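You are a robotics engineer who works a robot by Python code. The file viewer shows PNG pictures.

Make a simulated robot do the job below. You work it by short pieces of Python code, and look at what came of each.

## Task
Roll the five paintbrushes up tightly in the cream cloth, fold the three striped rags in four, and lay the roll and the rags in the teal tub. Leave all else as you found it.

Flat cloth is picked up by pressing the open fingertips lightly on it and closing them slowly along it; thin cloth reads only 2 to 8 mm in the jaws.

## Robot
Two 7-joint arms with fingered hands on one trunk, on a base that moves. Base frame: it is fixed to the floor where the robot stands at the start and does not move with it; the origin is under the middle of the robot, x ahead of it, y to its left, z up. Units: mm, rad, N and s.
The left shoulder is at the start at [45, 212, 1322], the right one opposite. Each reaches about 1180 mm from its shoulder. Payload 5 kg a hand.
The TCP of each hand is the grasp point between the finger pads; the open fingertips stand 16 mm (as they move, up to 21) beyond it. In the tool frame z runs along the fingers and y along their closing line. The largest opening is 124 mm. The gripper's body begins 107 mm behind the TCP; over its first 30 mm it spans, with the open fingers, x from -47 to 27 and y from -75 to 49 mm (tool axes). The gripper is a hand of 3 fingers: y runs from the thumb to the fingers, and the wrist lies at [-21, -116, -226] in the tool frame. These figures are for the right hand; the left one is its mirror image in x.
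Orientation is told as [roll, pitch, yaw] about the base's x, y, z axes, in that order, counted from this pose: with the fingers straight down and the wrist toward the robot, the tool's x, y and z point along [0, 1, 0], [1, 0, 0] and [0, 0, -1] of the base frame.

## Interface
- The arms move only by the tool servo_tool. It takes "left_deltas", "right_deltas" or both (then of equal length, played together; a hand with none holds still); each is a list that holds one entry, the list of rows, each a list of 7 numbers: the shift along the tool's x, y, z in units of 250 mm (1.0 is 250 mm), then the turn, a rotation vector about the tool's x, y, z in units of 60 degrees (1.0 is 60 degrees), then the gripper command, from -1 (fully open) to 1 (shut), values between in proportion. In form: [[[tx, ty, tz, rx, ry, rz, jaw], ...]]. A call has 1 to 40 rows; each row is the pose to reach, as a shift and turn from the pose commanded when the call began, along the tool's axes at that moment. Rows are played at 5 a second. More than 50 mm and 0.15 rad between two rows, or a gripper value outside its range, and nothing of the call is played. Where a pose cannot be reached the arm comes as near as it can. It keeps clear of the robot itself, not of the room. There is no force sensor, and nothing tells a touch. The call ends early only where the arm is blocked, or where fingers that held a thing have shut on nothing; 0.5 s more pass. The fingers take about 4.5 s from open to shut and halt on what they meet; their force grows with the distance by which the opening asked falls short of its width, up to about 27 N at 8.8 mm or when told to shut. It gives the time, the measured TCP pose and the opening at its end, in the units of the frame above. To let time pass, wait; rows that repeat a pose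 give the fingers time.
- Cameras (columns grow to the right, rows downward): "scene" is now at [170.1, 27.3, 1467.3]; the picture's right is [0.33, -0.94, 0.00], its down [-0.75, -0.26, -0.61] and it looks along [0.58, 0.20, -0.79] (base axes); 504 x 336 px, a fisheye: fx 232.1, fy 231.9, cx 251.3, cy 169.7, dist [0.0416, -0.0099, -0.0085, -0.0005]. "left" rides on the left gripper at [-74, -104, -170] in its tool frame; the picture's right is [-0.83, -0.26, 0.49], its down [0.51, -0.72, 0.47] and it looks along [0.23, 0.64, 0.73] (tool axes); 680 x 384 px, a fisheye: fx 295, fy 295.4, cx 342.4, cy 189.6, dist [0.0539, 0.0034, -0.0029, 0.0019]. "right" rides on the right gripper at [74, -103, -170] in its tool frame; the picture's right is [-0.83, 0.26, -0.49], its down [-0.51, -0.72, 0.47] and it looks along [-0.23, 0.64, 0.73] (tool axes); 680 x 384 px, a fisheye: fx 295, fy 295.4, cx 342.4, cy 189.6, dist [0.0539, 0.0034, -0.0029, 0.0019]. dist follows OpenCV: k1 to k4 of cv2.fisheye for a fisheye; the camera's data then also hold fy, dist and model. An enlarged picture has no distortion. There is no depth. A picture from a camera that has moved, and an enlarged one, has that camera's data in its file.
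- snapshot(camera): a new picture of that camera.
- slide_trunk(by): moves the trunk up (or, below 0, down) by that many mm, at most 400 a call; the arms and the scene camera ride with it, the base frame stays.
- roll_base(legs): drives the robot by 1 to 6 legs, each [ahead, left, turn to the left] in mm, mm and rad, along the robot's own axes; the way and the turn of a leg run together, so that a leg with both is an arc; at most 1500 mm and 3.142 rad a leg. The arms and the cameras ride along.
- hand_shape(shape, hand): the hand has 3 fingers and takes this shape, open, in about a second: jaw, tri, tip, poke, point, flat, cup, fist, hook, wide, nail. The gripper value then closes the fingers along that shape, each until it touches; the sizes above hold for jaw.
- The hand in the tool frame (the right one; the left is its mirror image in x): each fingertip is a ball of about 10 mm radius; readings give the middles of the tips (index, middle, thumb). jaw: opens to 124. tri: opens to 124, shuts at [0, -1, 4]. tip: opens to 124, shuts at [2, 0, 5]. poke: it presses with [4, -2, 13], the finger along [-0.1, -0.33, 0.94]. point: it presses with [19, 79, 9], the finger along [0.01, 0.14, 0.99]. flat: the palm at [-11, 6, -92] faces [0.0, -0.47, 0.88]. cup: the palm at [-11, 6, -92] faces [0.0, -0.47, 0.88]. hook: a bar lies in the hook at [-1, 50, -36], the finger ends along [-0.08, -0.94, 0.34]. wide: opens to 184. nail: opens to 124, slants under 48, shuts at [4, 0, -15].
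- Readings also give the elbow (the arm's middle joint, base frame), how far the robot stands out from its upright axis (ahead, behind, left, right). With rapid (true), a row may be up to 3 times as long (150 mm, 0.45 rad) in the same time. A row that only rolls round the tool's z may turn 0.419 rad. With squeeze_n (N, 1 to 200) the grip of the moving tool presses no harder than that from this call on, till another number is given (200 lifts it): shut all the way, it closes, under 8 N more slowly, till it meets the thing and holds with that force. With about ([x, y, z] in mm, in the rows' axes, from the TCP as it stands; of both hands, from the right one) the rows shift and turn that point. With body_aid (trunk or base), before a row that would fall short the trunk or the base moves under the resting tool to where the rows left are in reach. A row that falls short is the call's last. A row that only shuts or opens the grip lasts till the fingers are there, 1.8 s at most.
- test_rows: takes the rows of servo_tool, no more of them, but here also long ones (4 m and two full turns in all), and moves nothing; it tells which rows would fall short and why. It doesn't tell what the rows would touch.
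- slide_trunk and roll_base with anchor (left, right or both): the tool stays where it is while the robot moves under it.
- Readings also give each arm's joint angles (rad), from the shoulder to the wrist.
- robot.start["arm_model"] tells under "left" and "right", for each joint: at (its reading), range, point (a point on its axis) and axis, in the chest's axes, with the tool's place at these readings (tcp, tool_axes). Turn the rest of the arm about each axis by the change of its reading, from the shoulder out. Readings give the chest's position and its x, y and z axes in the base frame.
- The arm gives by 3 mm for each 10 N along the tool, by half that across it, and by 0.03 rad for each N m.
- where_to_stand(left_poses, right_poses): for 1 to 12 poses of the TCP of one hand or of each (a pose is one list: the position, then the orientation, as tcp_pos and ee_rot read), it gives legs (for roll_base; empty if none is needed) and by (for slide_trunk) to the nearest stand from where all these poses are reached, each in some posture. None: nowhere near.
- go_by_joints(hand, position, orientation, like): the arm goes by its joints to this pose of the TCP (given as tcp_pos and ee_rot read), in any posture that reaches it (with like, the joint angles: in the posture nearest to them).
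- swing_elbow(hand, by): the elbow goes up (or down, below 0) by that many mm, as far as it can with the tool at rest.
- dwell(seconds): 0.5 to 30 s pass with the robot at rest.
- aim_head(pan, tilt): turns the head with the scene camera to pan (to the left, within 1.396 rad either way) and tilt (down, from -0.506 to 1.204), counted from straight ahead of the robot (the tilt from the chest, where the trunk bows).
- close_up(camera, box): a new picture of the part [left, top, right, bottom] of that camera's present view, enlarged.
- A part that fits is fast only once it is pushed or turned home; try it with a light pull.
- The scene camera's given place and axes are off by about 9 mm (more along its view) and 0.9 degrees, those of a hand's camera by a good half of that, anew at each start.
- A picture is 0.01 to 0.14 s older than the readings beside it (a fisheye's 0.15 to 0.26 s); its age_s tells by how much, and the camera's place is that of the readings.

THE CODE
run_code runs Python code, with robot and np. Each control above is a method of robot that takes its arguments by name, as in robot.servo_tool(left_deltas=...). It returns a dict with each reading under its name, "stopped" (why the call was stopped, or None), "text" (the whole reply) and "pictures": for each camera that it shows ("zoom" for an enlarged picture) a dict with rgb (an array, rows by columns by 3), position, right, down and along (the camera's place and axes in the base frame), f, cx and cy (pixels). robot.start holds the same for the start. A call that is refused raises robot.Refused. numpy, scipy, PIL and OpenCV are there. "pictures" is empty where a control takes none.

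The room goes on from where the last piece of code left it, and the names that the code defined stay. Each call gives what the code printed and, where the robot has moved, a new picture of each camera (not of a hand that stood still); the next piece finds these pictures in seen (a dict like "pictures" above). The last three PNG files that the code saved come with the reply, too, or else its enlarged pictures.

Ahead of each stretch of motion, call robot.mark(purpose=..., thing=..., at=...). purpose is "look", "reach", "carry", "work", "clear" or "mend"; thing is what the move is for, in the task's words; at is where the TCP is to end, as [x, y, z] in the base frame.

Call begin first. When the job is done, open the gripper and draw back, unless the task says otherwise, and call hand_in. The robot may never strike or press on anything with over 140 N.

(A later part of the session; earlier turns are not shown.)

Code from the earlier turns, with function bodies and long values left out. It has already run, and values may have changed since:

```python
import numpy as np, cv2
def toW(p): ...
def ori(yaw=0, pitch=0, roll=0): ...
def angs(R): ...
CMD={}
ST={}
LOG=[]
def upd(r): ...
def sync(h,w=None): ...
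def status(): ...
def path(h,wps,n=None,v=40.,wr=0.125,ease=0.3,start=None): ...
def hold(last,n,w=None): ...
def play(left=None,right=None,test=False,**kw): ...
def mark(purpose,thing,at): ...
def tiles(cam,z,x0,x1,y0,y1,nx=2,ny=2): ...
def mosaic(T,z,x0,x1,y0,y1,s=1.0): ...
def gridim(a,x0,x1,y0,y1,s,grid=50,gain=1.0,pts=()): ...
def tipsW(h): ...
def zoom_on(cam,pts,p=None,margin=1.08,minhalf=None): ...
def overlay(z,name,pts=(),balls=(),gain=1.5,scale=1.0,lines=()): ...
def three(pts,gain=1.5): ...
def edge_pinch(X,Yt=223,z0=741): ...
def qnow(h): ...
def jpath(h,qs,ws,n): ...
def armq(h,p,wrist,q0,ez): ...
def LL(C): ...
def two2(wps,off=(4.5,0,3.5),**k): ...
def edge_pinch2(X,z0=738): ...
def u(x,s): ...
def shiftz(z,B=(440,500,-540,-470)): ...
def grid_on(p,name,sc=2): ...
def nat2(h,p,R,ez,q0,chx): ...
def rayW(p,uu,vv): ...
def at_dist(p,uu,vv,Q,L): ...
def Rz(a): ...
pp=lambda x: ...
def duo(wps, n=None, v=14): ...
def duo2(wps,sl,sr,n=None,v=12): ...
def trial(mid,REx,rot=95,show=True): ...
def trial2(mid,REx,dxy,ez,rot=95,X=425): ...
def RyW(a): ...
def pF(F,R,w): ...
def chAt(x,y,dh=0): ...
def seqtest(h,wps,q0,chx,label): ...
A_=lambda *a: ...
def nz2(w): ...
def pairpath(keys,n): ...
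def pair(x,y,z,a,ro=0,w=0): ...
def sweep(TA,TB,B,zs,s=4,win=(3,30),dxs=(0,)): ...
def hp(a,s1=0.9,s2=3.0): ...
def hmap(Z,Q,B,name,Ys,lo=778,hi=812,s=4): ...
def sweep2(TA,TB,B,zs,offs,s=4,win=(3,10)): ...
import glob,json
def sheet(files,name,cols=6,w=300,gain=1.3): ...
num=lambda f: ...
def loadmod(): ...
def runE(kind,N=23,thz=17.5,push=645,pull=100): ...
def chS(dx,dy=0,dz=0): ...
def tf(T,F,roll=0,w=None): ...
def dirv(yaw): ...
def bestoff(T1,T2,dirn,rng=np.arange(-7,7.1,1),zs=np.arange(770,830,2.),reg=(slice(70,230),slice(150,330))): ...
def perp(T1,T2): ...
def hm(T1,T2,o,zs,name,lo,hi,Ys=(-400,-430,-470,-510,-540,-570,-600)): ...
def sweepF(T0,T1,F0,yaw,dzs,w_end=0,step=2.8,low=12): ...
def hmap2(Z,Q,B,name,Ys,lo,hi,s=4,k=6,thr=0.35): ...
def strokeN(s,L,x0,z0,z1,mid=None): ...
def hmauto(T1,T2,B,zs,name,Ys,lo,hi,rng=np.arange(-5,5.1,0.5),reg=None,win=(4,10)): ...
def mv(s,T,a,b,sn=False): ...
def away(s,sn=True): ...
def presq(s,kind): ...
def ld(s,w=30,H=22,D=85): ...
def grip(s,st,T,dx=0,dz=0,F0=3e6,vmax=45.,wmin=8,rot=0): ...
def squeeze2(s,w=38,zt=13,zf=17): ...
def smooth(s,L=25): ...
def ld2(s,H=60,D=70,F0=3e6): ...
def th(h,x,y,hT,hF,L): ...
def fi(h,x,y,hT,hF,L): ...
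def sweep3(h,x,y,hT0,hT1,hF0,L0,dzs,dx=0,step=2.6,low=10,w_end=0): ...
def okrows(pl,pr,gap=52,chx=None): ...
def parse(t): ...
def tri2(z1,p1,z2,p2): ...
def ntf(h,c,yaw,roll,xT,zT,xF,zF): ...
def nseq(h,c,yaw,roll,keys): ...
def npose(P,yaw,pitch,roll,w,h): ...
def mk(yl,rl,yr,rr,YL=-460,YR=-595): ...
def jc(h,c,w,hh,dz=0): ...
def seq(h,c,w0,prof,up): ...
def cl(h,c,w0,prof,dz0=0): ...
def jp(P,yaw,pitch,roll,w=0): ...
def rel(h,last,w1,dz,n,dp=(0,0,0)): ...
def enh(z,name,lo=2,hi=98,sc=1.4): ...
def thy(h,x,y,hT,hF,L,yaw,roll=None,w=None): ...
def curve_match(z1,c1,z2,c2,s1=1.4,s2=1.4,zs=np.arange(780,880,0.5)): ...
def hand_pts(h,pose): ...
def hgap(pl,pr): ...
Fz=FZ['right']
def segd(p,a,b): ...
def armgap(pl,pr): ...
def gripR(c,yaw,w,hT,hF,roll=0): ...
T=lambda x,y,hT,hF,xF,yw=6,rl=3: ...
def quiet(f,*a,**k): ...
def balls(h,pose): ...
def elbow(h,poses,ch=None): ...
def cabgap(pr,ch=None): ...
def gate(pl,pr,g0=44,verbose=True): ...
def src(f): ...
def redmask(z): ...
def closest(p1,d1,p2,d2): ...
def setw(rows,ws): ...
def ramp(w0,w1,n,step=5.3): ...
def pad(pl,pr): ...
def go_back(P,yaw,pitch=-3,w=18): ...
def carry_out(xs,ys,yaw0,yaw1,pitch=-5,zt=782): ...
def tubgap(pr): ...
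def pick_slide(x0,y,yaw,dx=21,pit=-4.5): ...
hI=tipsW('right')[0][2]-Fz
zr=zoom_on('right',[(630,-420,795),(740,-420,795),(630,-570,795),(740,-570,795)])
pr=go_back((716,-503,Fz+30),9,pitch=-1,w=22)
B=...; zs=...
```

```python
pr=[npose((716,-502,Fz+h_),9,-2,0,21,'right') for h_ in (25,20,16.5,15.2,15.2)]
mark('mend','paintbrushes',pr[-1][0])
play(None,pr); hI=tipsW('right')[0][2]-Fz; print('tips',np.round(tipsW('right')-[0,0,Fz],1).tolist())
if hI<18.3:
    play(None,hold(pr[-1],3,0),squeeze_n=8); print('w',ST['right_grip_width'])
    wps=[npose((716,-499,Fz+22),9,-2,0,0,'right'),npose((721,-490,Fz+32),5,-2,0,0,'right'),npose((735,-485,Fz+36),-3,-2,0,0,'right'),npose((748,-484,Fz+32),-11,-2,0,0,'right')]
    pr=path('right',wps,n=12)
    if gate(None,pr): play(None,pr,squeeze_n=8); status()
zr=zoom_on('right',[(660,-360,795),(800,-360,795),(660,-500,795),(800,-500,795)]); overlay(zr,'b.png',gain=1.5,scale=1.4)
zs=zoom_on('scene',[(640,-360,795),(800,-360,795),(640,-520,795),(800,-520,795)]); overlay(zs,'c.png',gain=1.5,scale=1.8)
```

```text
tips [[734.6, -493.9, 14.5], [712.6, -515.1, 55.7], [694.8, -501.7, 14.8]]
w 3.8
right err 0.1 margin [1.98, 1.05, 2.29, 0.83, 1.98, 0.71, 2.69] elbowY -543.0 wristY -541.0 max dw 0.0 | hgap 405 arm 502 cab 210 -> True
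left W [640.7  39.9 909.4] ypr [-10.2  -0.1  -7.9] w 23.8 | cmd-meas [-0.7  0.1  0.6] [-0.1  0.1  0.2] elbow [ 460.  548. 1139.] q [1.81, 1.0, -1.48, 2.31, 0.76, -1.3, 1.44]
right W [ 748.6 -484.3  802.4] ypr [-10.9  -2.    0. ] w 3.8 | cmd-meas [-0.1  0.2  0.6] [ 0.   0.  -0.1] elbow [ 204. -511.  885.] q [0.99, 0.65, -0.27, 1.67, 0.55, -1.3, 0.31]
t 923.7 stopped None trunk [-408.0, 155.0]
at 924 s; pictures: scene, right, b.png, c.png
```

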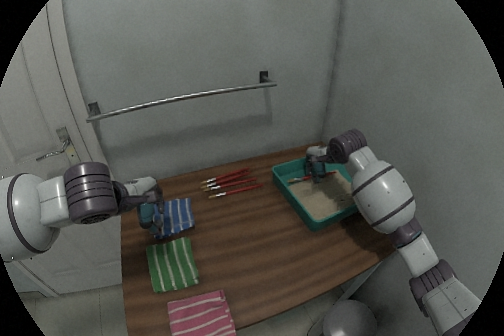

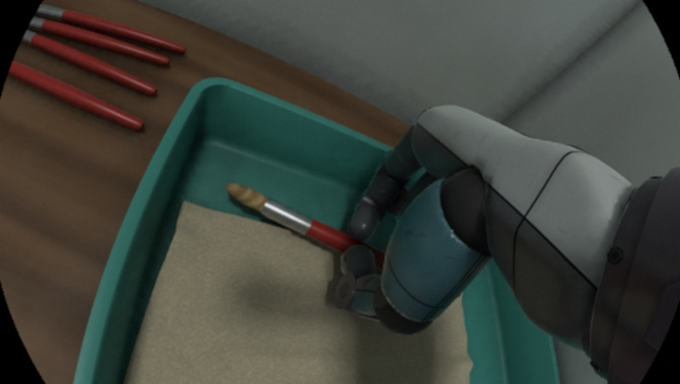

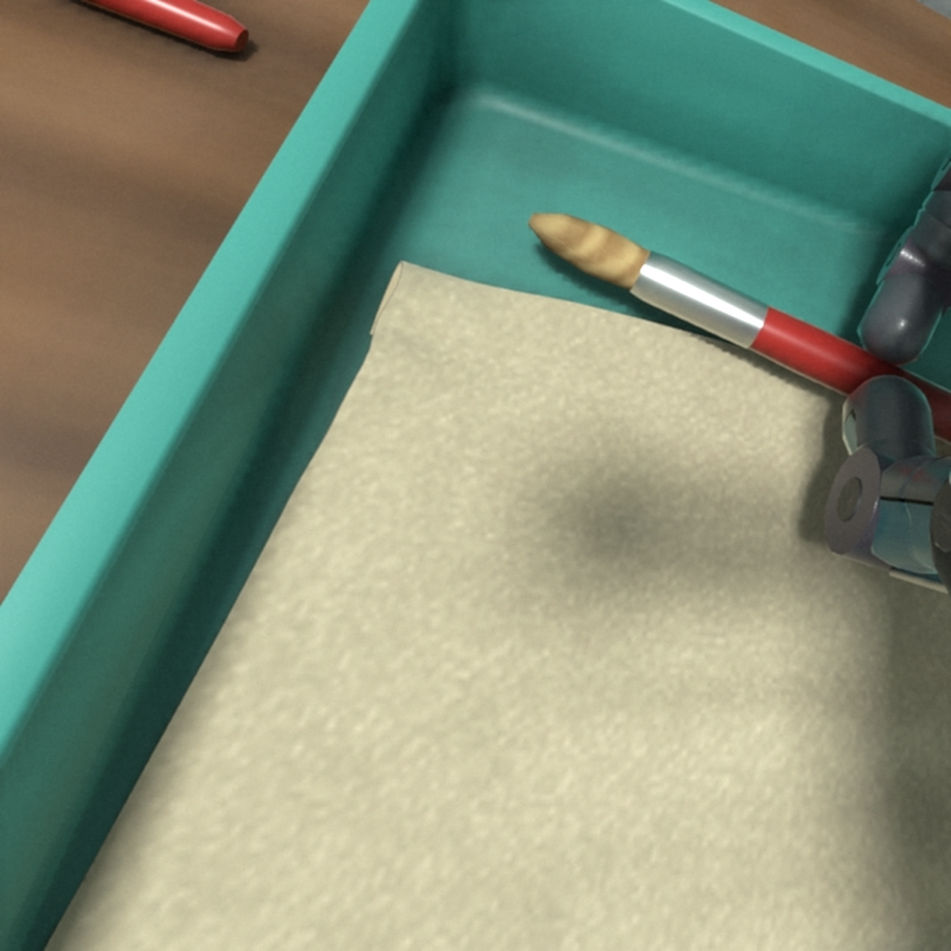

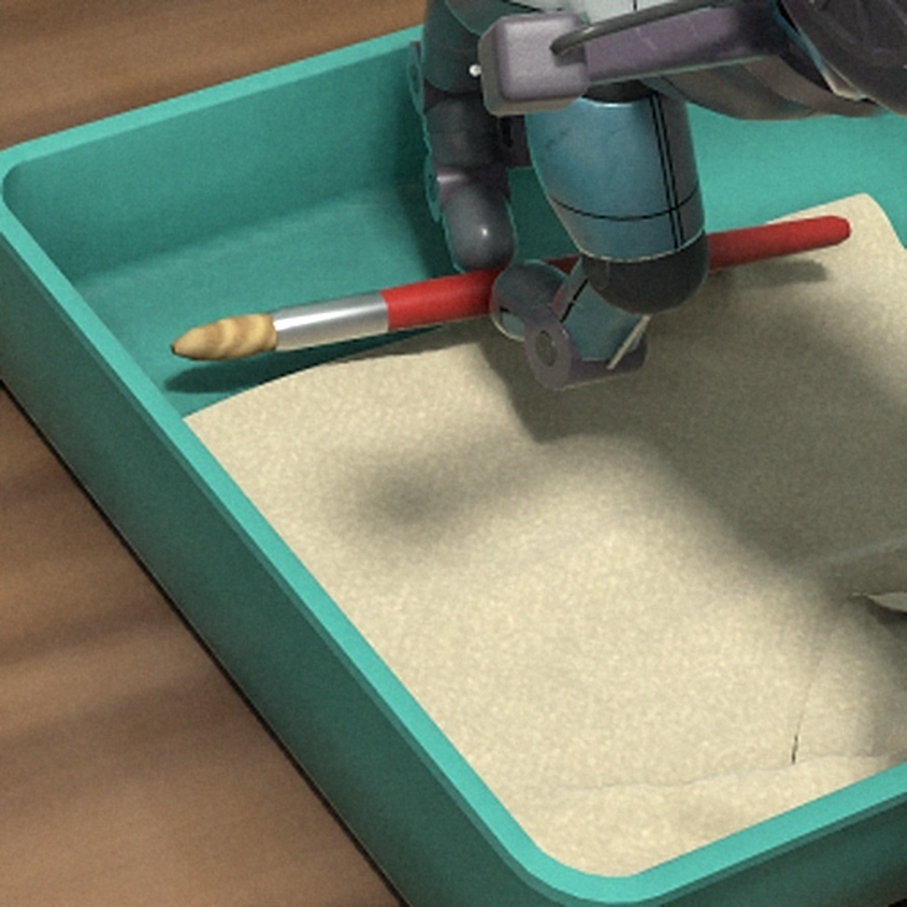

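```python
p_=CMD['right'][0]
wps=[(np.array([742,-484,870.]),ori(-9,-2,0),0),(np.array([750,-390,895.]),ori(-5,-3,0),0),(np.array([765,-228,868.]),ori(-2,-4,0),0),(np.array([768,-203,812.]),ori(-2,-4.5,0),0)]
pr=path('right',wps,n=17)
pr+=path('right',[(np.array([768,-203,783.5]),ori(-2,-4.5,0),0)],n=4,start=pr[-1])
print('tubgap',tubgap(pr))
if gate(None,pr):
    mark('mend','paintbrushes',pr[-1][0])
    play(None,pr,squeeze_n=8); status()
    B=(730,930,-340,-80)
    gridim(mosaic(tiles('right',786,*B,2,2),786,*B,s=3),*B,3,grid=10,gain=1.7).save('b.png')
```

```text
tubgap 46
right err 0.3 margin [1.85, 0.79, 2.0, 0.63, 2.24, 0.48, 2.5] elbowY -527.0 wristY -486.0 max dw 0.0 | hgap 143 arm 242 cab 243 -> True
left W [640.2  40.  909.4] ypr [-10.1  -0.1  -7.9] w 23.8 | cmd-meas [-0.2  0.   0.6] [-0.1  0.1  0.1] elbow [ 460.  548. 1142.] q [1.82, 1.0, -1.5, 2.31, 0.76, -1.29, 1.44]
right W [ 768.2 -202.5  784.5] ypr [-2.  -4.7  0.3] w 3.4 | cmd-meas [-0.2 -0.5 -1. ] [-0.3  0.2 -0. ] elbow [ 265. -405.  839.] q [1.03, 0.39, -0.57, 1.81, 0.29, -1.37, 0.51]
t 928.4 stopped None trunk [-408.0, 155.0]
at 928 s; pictures: scene, right, b.png
```

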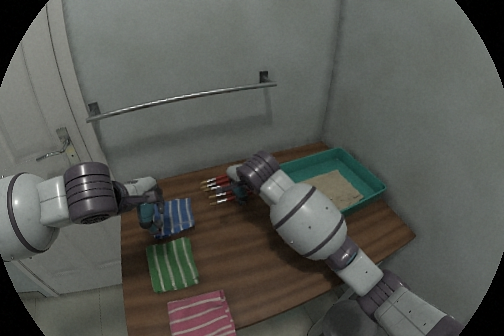

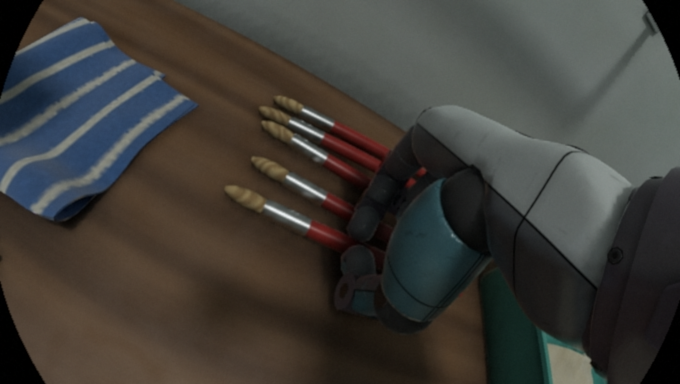

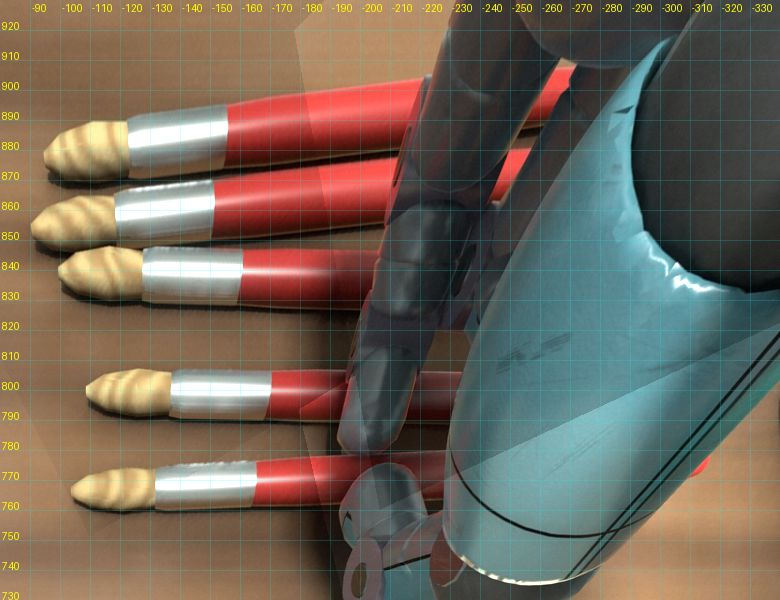

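```python
p_,R_,_=CMD['right']
pr=[(p_+[0,0,1.5],R_,7),(p_+[0,0,2],R_,12),(p_+[0,0,5],R_,17)]
pr+=path('right',[(p_+[-4,-8,60],R_,30),(np.array([740,-400,895.]),ori(0,-2,-3),60),(np.array([725,-585,880.]),ori(0,0,-3),100)],n=16,start=pr[-1])
pl=hold(tuple(CMD['left']),5)+path('left',[(np.array([680,-170,915.]),ori(-12,0,-4),60),(np.array([715,-385,885.]),ori(-17,0,-3),100)],n=16)
pl,pr=pad(pl,pr)
print('tubgap',tubgap(pr))
if gate(pl,pr):
    mark('reach','cream cloth',pr[-1][0])
    play(pl,pr,squeeze_n=200)
    for h in ('left','right'):
        r=robot.hand_shape(shape='jaw',hand=h); upd(r); sync(h,120)
    status()
    B=(540,840,-680,-340)
    gridim(mosaic(tiles('left',786,*B,3,3),786,*B,s=3),*B,3,grid=20,gain=1.6).save('a.png')
    gridim(mosaic(tiles('right',788,*B,3,3),788,*B,s=3),*B,3,grid=20,gain=1.6).save('b.png')
```

```text
tubgap 46
left err 0.1 margin [1.08, 0.44, 1.02, 0.2, 2.1, 0.54, 1.51] elbowY 122.0 wristY -319.0 max dw 5.9
right err 0.1 margin [1.85, 0.79, 1.99, 0.62, 2.02, 0.49, 2.5] elbowY -569.0 wristY -594.0 max dw 7.0
camgap 90 | hgap 90 arm 180 cab 249 -> True
left W [ 714.9 -385.   885.1] ypr [-16.9   0.2  -3.2] w 118.0 | cmd-meas [-0.  -0.1  0. ] [0. 0. 0.] elbow [ 580.  122. 1118.] q [1.88, 0.04, -1.54, 1.44, 0.76, -1.35, 1.36]
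right W [ 725.4 -584.4  879.8] ypr [-0.2 -0.1 -3. ] w 120.1 | cmd-meas [0. 0. 0.] [0. 0. 0.] elbow [ 197. -567.  945.] q [1.08, 0.8, -0.21, 1.59, 0.83, -1.35, -0.02]
t 935.7 stopped None trunk [-408.0, 155.0]
at 936 s; pictures: scene, right, left, a.png, b.png
```

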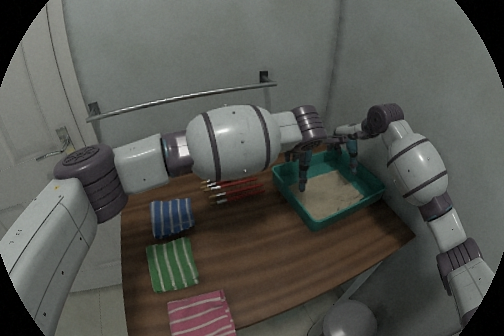

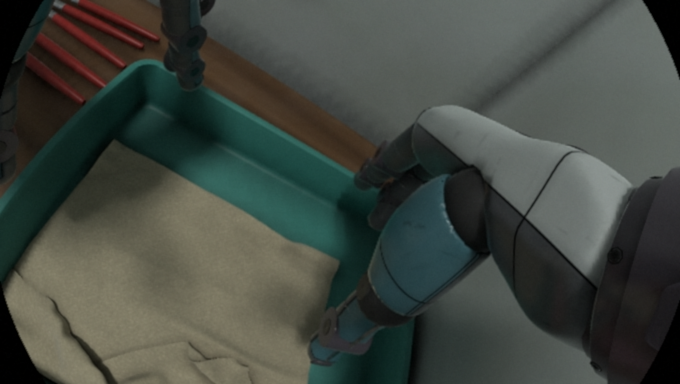

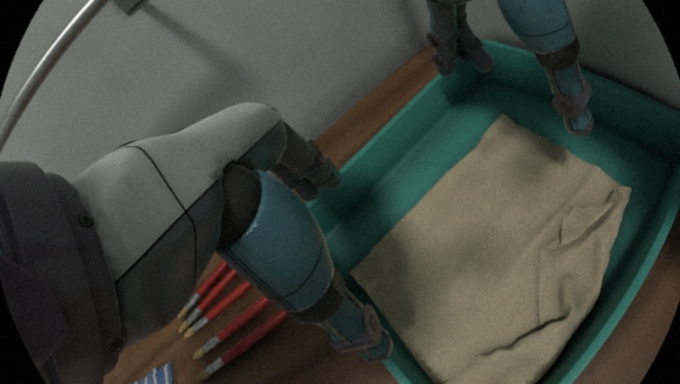

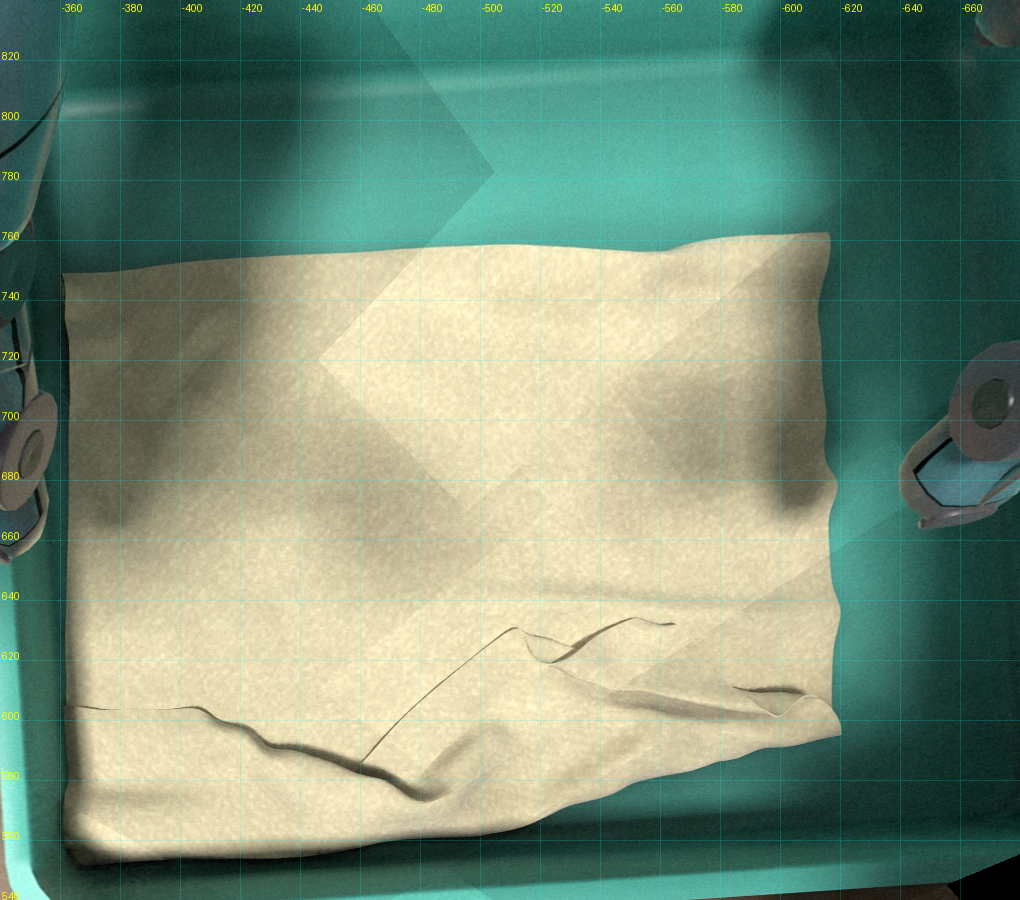

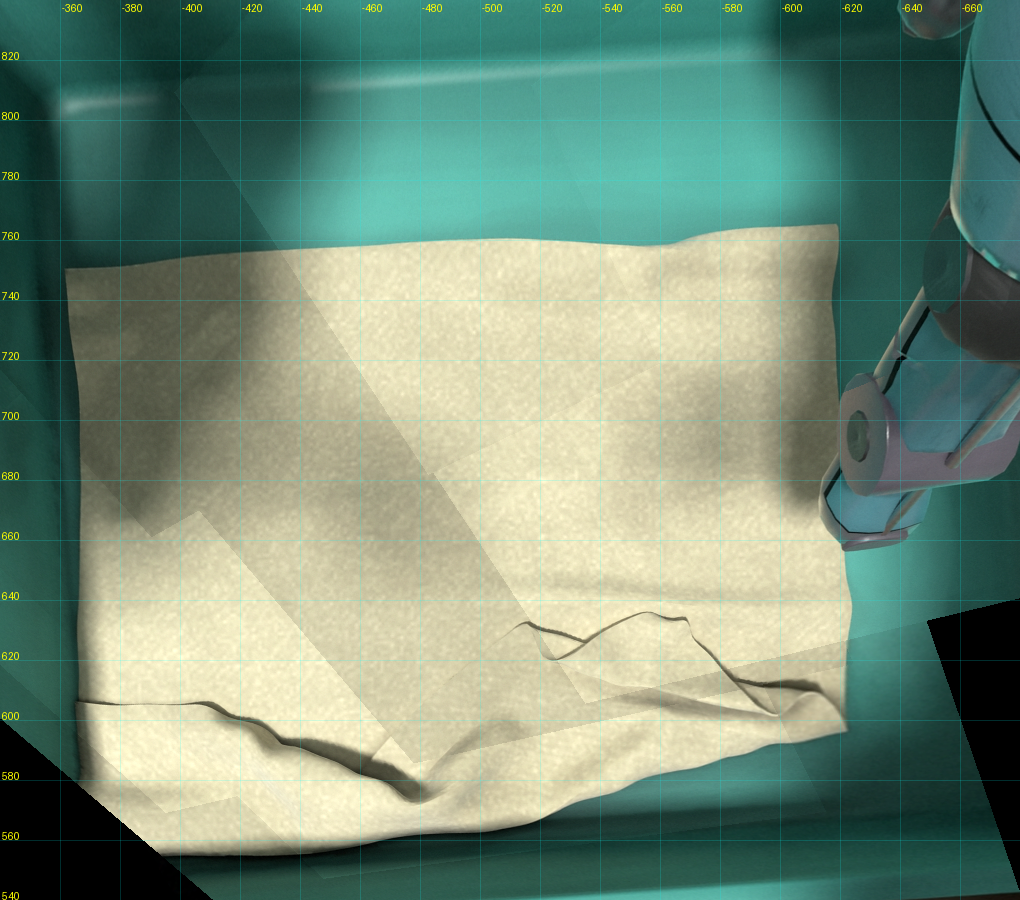

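```python
def fp(h,c,yaw,L,z,roll=0,w=None):
    # jaw pose with both ball centres at height z, middle of the pinch at c
    R=ori(yaw,-np.degrees(1.0/max(L,35)),roll)
    zt=4.3+0.8*np.sin(np.pi*np.clip(L-20,0,124)/124)
    return (np.array([c[0],c[1],z])-R@np.array([0,0,zt]),R,max(L-20,0) if w is None else w)
def closing(h,c,yaw,L0,z,roll=0,step=3.6,dx=0):
    n=int(np.ceil((L0-20)/step)); out=[]
    for k in range(1,n+1):
        L=L0+(20-L0)*k/n; cc=np.array(c[:2],float)+dirv(yaw)[:2]*dx*k/n
        out.append(fp(h,cc,yaw,L,z,roll))
    return out+hold(out[-1],2,0)
cL=(713,-394); cR=(722,-587); zL=783.3+11.0; zR=Fz+12.0
pl=path('left',[fp('left',cL,-15,76,zL+22),fp('left',cL,-15,70,zL)],n=11); pl=setw(pl,ramp(112,50,11,6))
pr=path('right',[fp('right',cR,3,76,zR+22),fp('right',cR,3,70,zR)],n=11); pr=setw(pr,ramp(112,50,11,6))
pl+=hold(pl[-1],2,50); pr+=hold(pr[-1],2,50)
if gate(pl,pr):
    mark('reach','cream cloth',pr[-1][0])
    play(pl,pr,squeeze_n=200); status(); print(np.round(tipsW('left')-[0,0,783.3],1),np.round(tipsW('right')-[0,0,Fz],1))
```

```text
left err 0.1 margin [1.09, 0.38, 0.94, 1.08, 2.11, 0.66, 1.58] elbowY 95.0 wristY -343.0 max dw 14.0
right err 0.1 margin [1.9, 1.17, 2.36, 0.93, 1.96, 0.67, 2.87] elbowY -566.0 wristY -614.0 max dw 14.0
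camgap 84 | hgap 83 arm 178 cab 224 -> False
at 936 s; pictures: none, as the robot has not moved
```

```python
pl=path('left',[fp('left',cL,-15,76,zL+22),fp('left',cL,-15,70,zL)],n=13); pl=setw(pl,ramp(116,50,13,5.6))
pr=path('right',[fp('right',cR,0,76,zR+22),fp('right',cR,0,70,zR)],n=13); pr=setw(pr,ramp(116,50,13,5.6))
if gate(pl,pr):
    mark('reach','cream cloth',pr[-1][0])
    play(pl,pr,squeeze_n=200); status(); print(np.round(tipsW('left')-[0,0,783.3],1),np.round(tipsW('right')-[0,0,Fz],1))
    three([(680,-370,790),(770,-370,790),(680,-620,790),(770,-620,790)])
```

```text
left err 0.1 margin [1.09, 0.38, 0.94, 1.07, 2.11, 0.66, 1.58] elbowY 95.0 wristY -343.0 max dw 9.6
right err 0.0 margin [1.89, 1.17, 2.36, 0.93, 2.0, 0.67, 2.93] elbowY -566.0 wristY -608.0 max dw 9.6
camgap 79 | hgap 79 arm 174 cab 222 -> True
left W [ 712.5 -393.9  799.9] ypr [-15.2  -0.7  -0.1] w 44.9 | cmd-meas [ 0.4 -0.1 -0.5] [ 0.1 -0.2  0.2] elbow [ 563.   96. 1080.] q [1.8, -0.02, -1.62, 1.34, 0.66, -1.31, 1.41]
right W [ 720.9 -587.5  802.9] ypr [ 0.1 -0.8 -0.2] w 41.1 | cmd-meas [1.1 0.5 0.2] [ 0.2 -0.  -0.1] elbow [ 176. -554.  919.] q [0.98, 0.77, -0.19, 1.52, 0.85, -1.22, -0.07]
t 938.9 stopped None trunk [-408.0, 155.0]
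[[ 736.8 -408.8   12.7]
 [ 746.9 -386.9   12.7]
 [ 682.8 -386.4   12.9]] [[ 744.8 -578.9   13.6]
 [ 748.4 -602.8   14.4]
 [ 696.3 -585.8   14.4]]
at 940 s; pictures: scene, right, left, a.png, b.png, c.png
```

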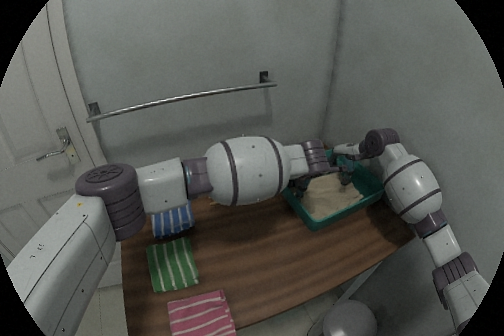

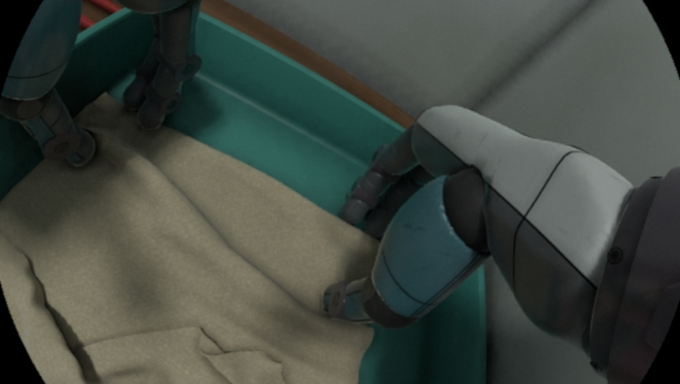

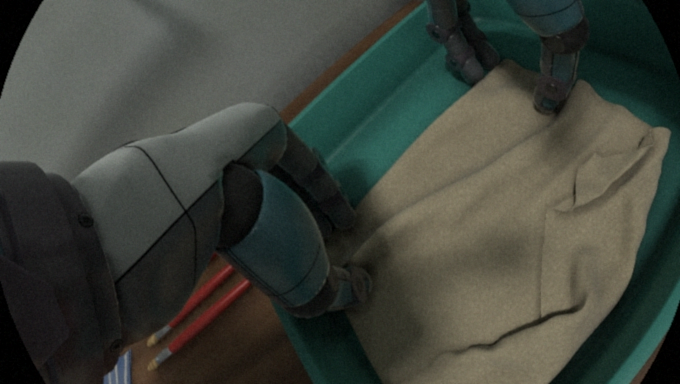

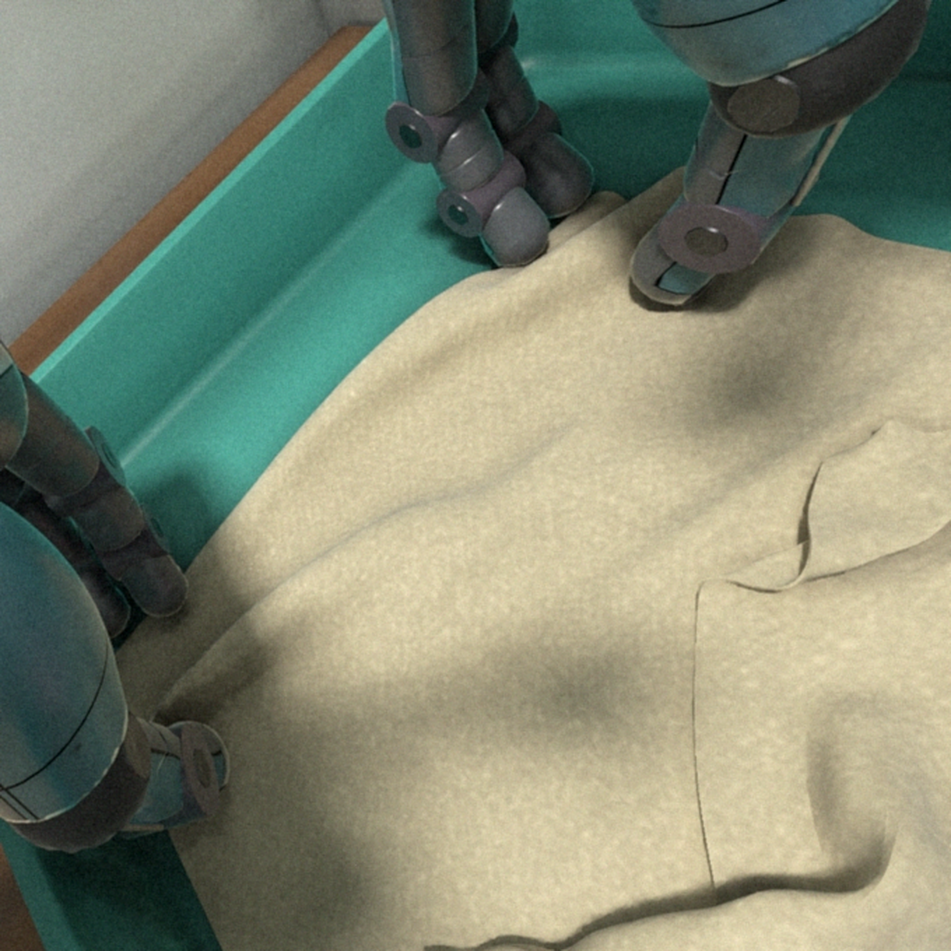

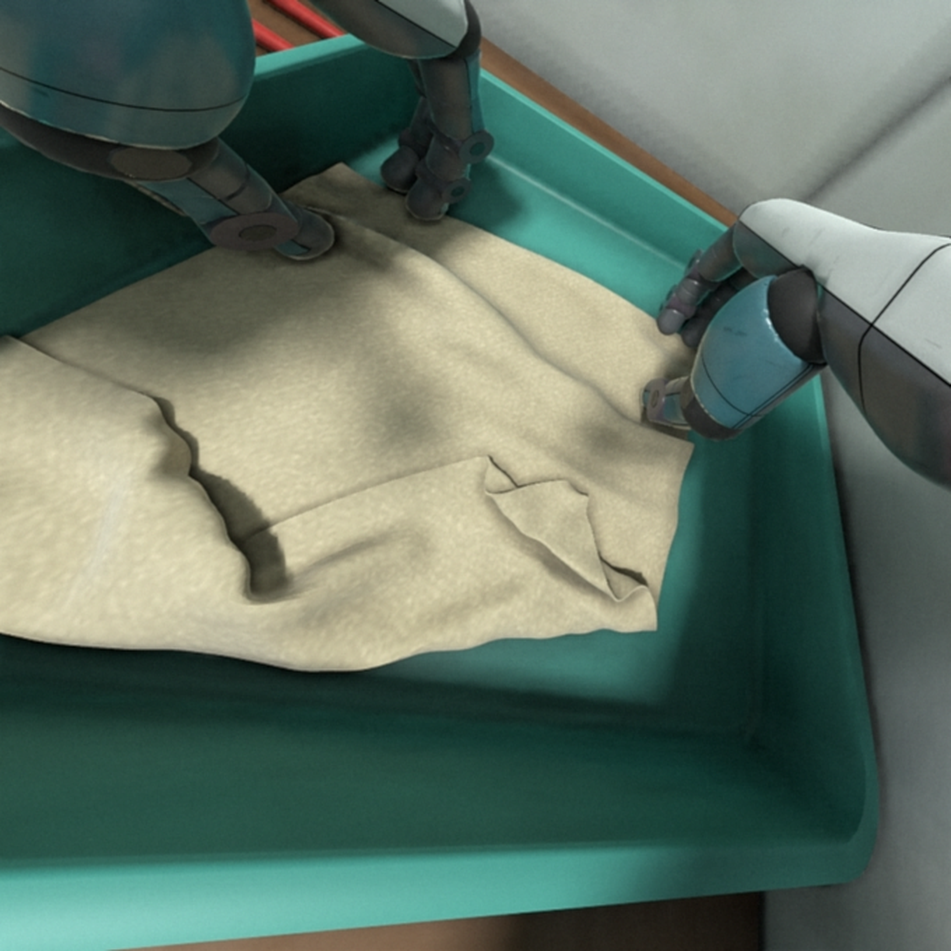

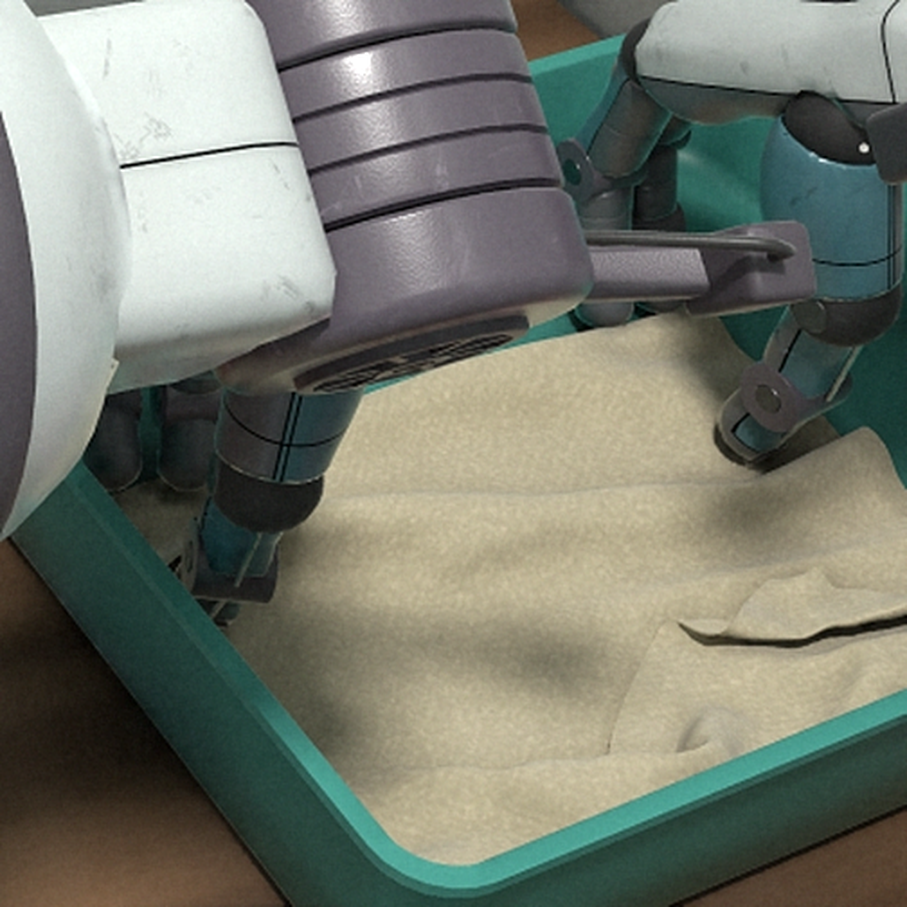

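```python
pl=closing('left',cL,-15,64,zL); pr=closing('right',cR,0,62,zR-0.6)
pl,pr=pad(pl,pr)
mark('reach','cream cloth',pr[-1][0])
play(pl,pr,squeeze_n=200); status()
pl=[(CMD['left'][0]+[0,0,dz],CMD['left'][1],0) for dz in (5,14,26,38)]; pr=[(CMD['right'][0]+[0,0,dz],CMD['right'][1],0) for dz in (5,14,26,38)]
mark('carry','cream cloth',pr[-1][0])
play(pl,pr,squeeze_n=200); status()
three([(660,-370,800),(770,-370,800),(660,-620,800),(770,-620,800)])
```

```text
left W [ 712.9 -393.3  799.2] ypr [-15.2  -1.8   0.2] w 3.8 | cmd-meas [-0.  -0.6 -0.6] [-0.1  0.2  0.2] elbow [ 563.   96. 1080.] q [1.8, -0.02, -1.63, 1.35, 0.64, -1.32, 1.43]
right W [ 721.  -587.2  802.6] ypr [ 0.1 -1.6 -0.1] w 3.0 | cmd-meas [ 0.9  0.2 -0.9] [ 0.1 -0.  -0.1] elbow [ 173. -553.  917.] q [0.97, 0.77, -0.18, 1.53, 0.86, -1.2, -0.07]
t 943.3 stopped None trunk [-408.0, 155.0]
left W [ 713.  -393.9  835.8] ypr [-15.2  -1.8   0.2] w 3.6 | cmd-meas [-0.2 -0.1  0.8] [-0.1  0.2  0.2] elbow [ 570.   98. 1100.] q [1.84, -0.01, -1.61, 1.38, 0.68, -1.35, 1.42]
right W [ 721.4 -587.8  839.7] ypr [ 0.1 -1.5 -0.1] w 2.9 | cmd-meas [ 0.5  0.8 -0. ] [ 0.1 -0.1 -0.1] elbow [ 180. -561.  929.] q [1.0, 0.79, -0.18, 1.56, 0.87, -1.26, -0.05]
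t 944.7 stopped None trunk [-408.0, 155.0]
at 945 s; pictures: scene, right, left, a.png, b.png, c.png
```

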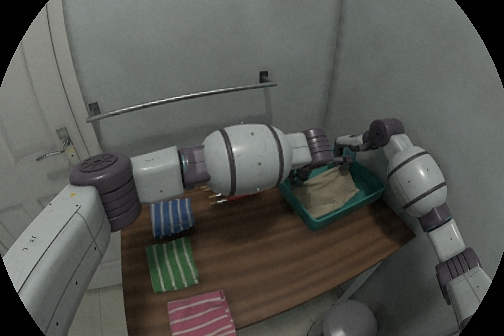

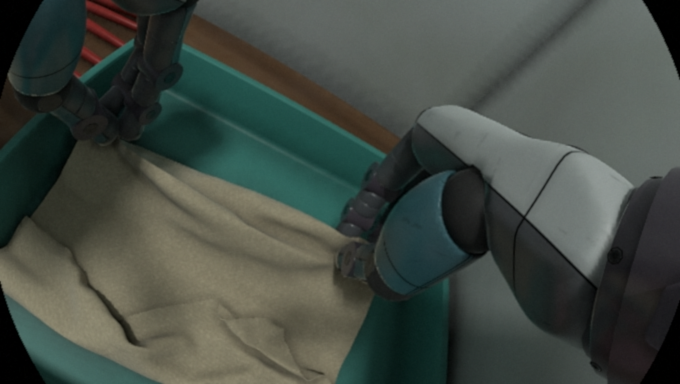

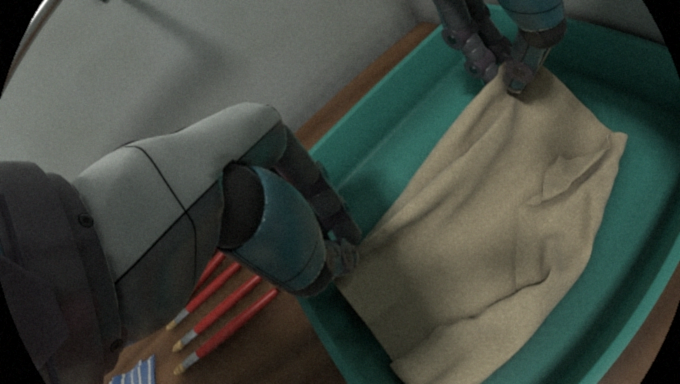

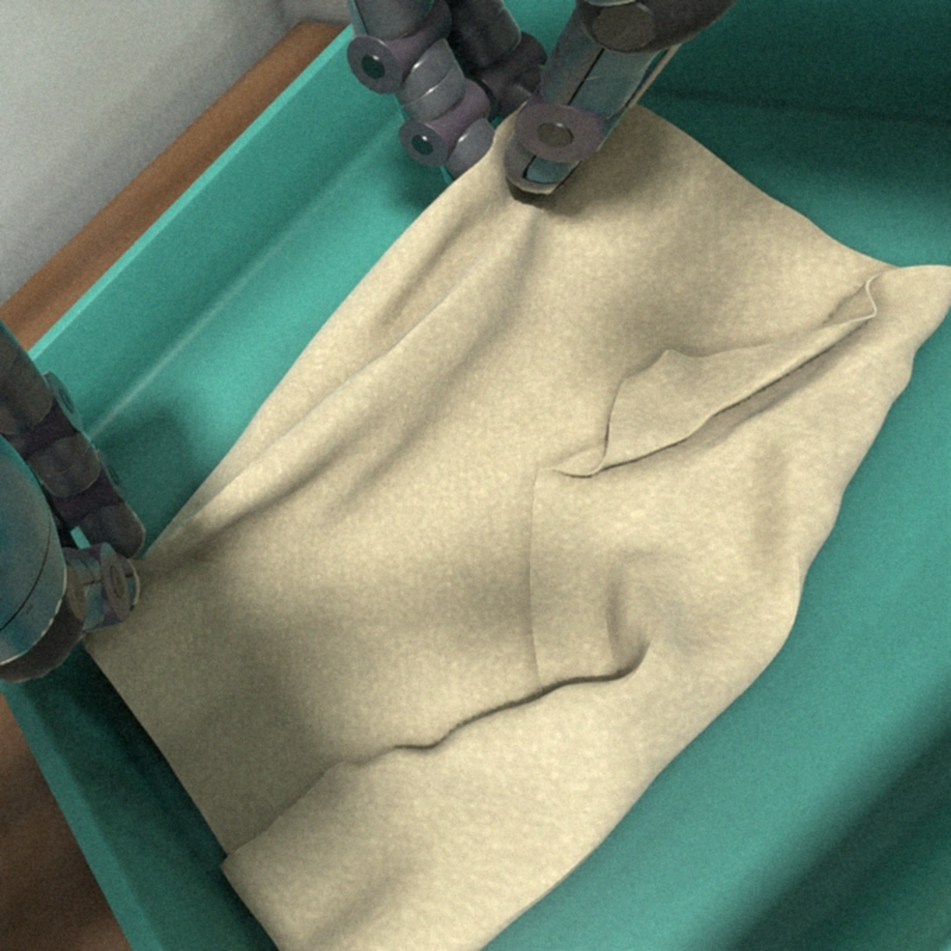

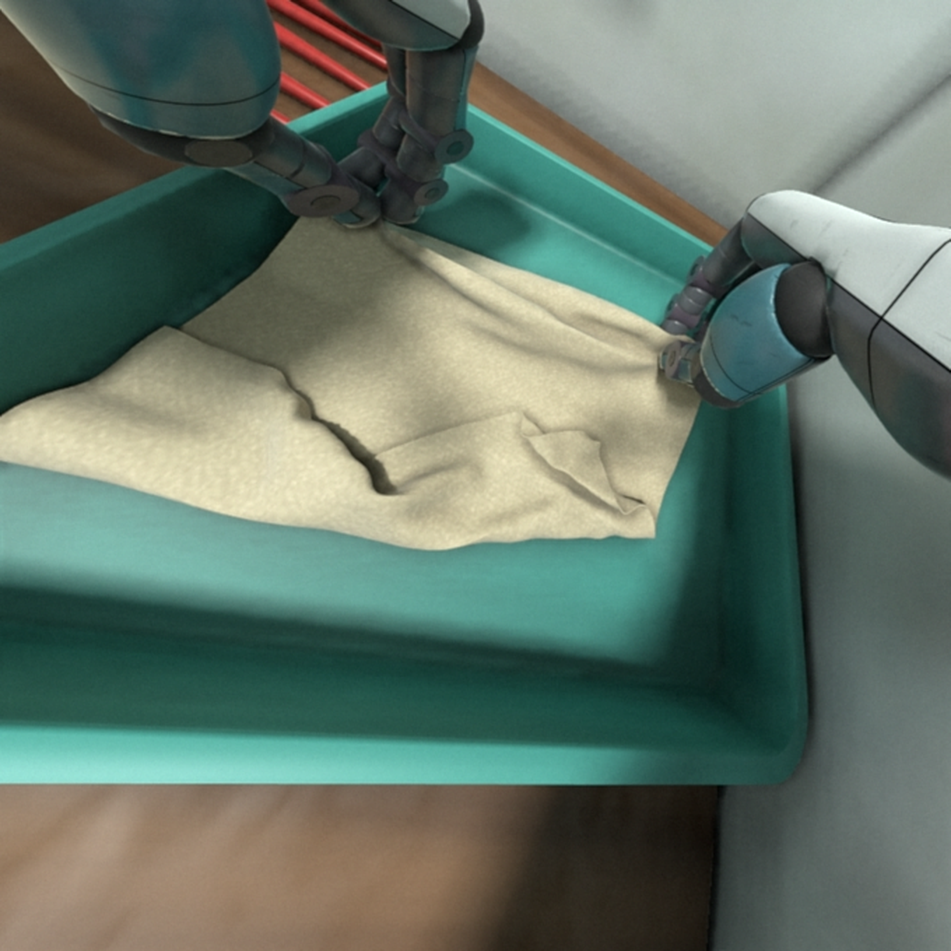

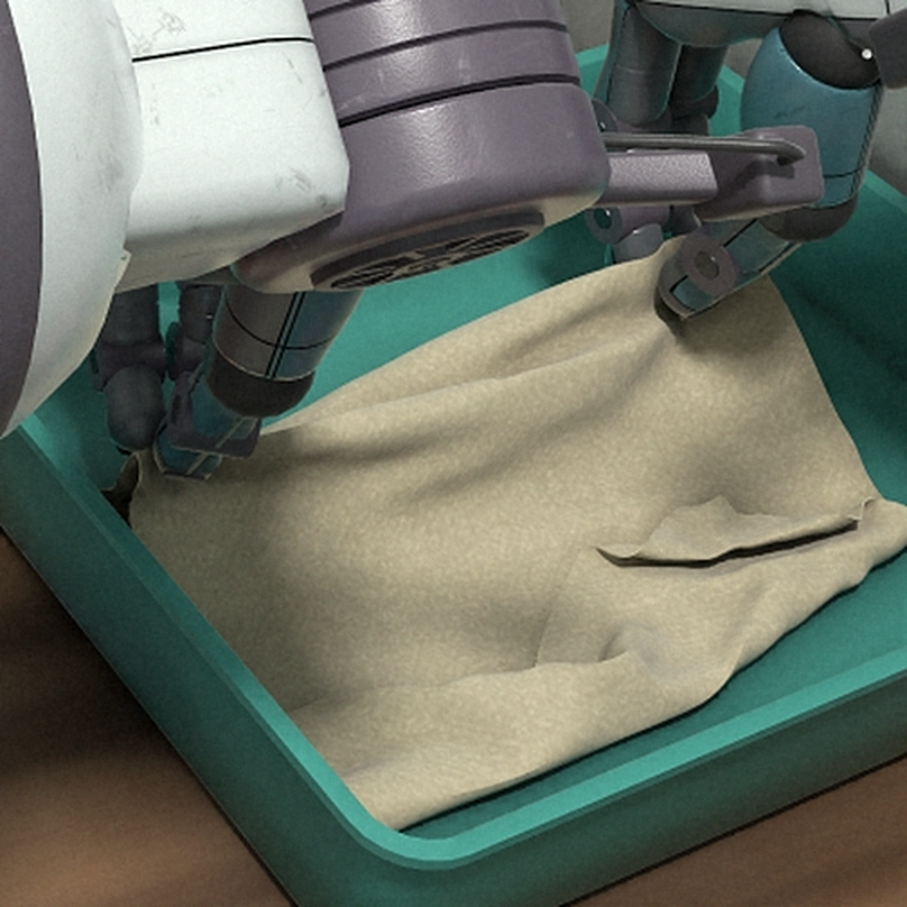

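```python
def both(wps,n,ease=0.3):
    # wps: list of (dx,dy,dz) offsets, or with extra (dpitchL,dpitchR)
    out=[]
    for h in ('left','right'):
        p_,R_,w=CMD[h]; a=np.array(angs(R_))
        W_=[]
        for q in wps:
            da=np.array(q[3][h]) if len(q)>3 else np.zeros(3)
            W_.append((p_+np.array(q[:3],float),ori(*(a+da)),w))
        out.append(path(h,W_,n=n,ease=ease))
    return out
pl,pr=both([(-8,2,90),(-25,12,190),(-40,25,255)],16)
if gate(pl,pr):
    mark('carry','cream cloth',pr[-1][0])
    play(pl,pr,squeeze_n=200); status()
    three([(680,-330,830),(680,-610,830),(680,-330,1110),(680,-610,1110)])
```

```text
left err 0.3 margin [0.86, 0.39, 0.96, 0.94, 1.94, 0.37, 1.58] elbowY 99.0 wristY -342.0 max dw 0.0
right err 0.3 margin [1.65, 1.19, 2.39, 0.78, 1.86, 0.34, 2.9] elbowY -600.0 wristY -608.0 max dw 0.0
camgap 80 | hgap 79 arm 175 cab 229 -> False
at 945 s; pictures: none, as the robot has not moved
```

```python
D=lambda l,r:{'left':l,'right':r}
for rr_,yy in ((-7,50),(-9,70),(-9,100)):
    pl,pr=both([(-8,6,90,D((-4,0,-3),(-2,0,rr_*0.6))),(-25,yy*0.45,190,D((-7,0,-6),(-3,0,rr_))),(-45,yy,262,D((-8,0,-7),(-3,0,rr_)))],16)
    if gate(pl,pr):
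        mark('carry','cream cloth',pr[-1][0])
        play(pl,pr,squeeze_n=200); status()
        c_=(CMD['left'][0]+CMD['right'][0])/2
        three([c_+[0,140,-280],c_+[0,-140,-280],c_+[0,140,10],c_+[0,-140,10]])
        break
```

```text
left err 0.2 margin [0.89, 0.39, 0.96, 0.82, 1.89, 0.52, 1.59] elbowY 100.0 wristY -340.0 max dw 0.0
right err 0.1 margin [1.63, 1.19, 2.35, 0.67, 2.0, 0.28, 2.82] elbowY -595.0 wristY -607.0 max dw 0.0
camgap 80 | hgap 79 arm 173 cab 229 -> False
left err 0.2 margin [0.9, 0.39, 0.96, 0.77, 1.88, 0.51, 1.59] elbowY 100.0 wristY -340.0 max dw 0.0
right err 0.2 margin [1.62, 1.19, 2.32, 0.63, 2.0, 0.25, 2.8] elbowY -590.0 wristY -607.0 max dw 0.0
camgap 79 | hgap 79 arm 169 cab 229 -> False
left err 0.1 margin [0.9, 0.39, 0.96, 0.71, 1.87, 0.51, 1.59] elbowY 100.0 wristY -340.0 max dw 0.0
right err 0.2 margin [1.61, 1.19, 2.3, 0.59, 2.0, 0.22, 2.76] elbowY -586.0 wristY -606.0 max dw 0.0
camgap 79 | hgap 79 arm 169 cab 229 -> False
at 945 s; pictures: none, as the robot has not moved
```

```python
E=[]
for e in LOG:
    d=dict(l.split(': ',1) for l in e.split('\n') if ': ' in l)
    if 'right_elbow' in d:
        w_=toW(np.array(json.loads(d['right_elbow']))); E.append((round(w_[1]),round(w_[0]),round(w_[2]),d.get('time'),e[:60] if not e.startswith('time') else '',d.get('cut short','')))
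E.sort(); print(E[:12])
```

```text
[(-572, 169, 938, '838.3', '', ''), (-572, 169, 938, '840.2', '', ''), (-572, 169, 938, '851.5', '', ''), (-572, 169, 938, '852.7', '', ''), (-572, 169, 938, '854.7', '', ''), (-572, 169, 938, '857.0', '', ''), (-572, 169, 939, '847.0', '', ''), (-572, 170, 938, '828.9', '', ''), (-572, 170, 938, '832.4', '', ''), (-572, 170, 938, '834.9', '', ''), (-572, 170, 938, '836.8', '', ''), (-567, 83, 910, '704.4', '', '')]
at 945 s; pictures: none, as the robot has not moved
```

```python
rr_,yy=-9,85
pl,pr=both([(-8,8,90,D((-4,0,-3),(-2,0,rr_*0.7))),(-25,yy*0.45,190,D((-7,0,-6),(-3,0,rr_))),(-45,yy,262,D((-8,0,-7),(-3,0,rr_)))],16)
gate(pl,pr)
if min(e[1] for e in elbow('right',pr))>-590 and hgap(pl,pr)>44:
    mark('carry','cream cloth',pr[-1][0])
    play(pl,pr,squeeze_n=200); status()
    c_=(CMD['left'][0]+CMD['right'][0])/2
    three([c_+[0,140,-280],c_+[0,-140,-280],c_+[0,140,10],c_+[0,-140,10]])
```

```text
left err 0.2 margin [0.9, 0.39, 0.96, 0.74, 1.87, 0.51, 1.59] elbowY 100.0 wristY -340.0 max dw 0.0
right err 0.2 margin [1.62, 1.19, 2.31, 0.61, 2.0, 0.23, 2.78] elbowY -588.0 wristY -606.0 max dw 0.0
camgap 77 | hgap 77 arm 166 cab 229 -> False
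left W [ 668.1 -309.2 1097.9] ypr [-23.3  -1.7  -7.1] w 3.4 | cmd-meas [-0.2  0.2  0.7] [0.1 0.  0.3] elbow [ 599.  215. 1214.] q [2.06, 0.24, -1.33, 1.77, 0.98, -1.49, 1.29]
right W [ 676.4 -502.6 1102. ] ypr [-2.8 -1.4 -8.9] w 0.0 | cmd-meas [ 0.5  0.6 -0.3] [-0.1 -0.2 -0.2] elbow [ 253. -586. 1019.] q [1.35, 0.83, -0.26, 1.9, 0.81, -1.78, 0.22]
t 948.4 stopped None trunk [-408.0, 155.0]
at 949 s; pictures: scene, right, left, a.png, b.png, c.png
```

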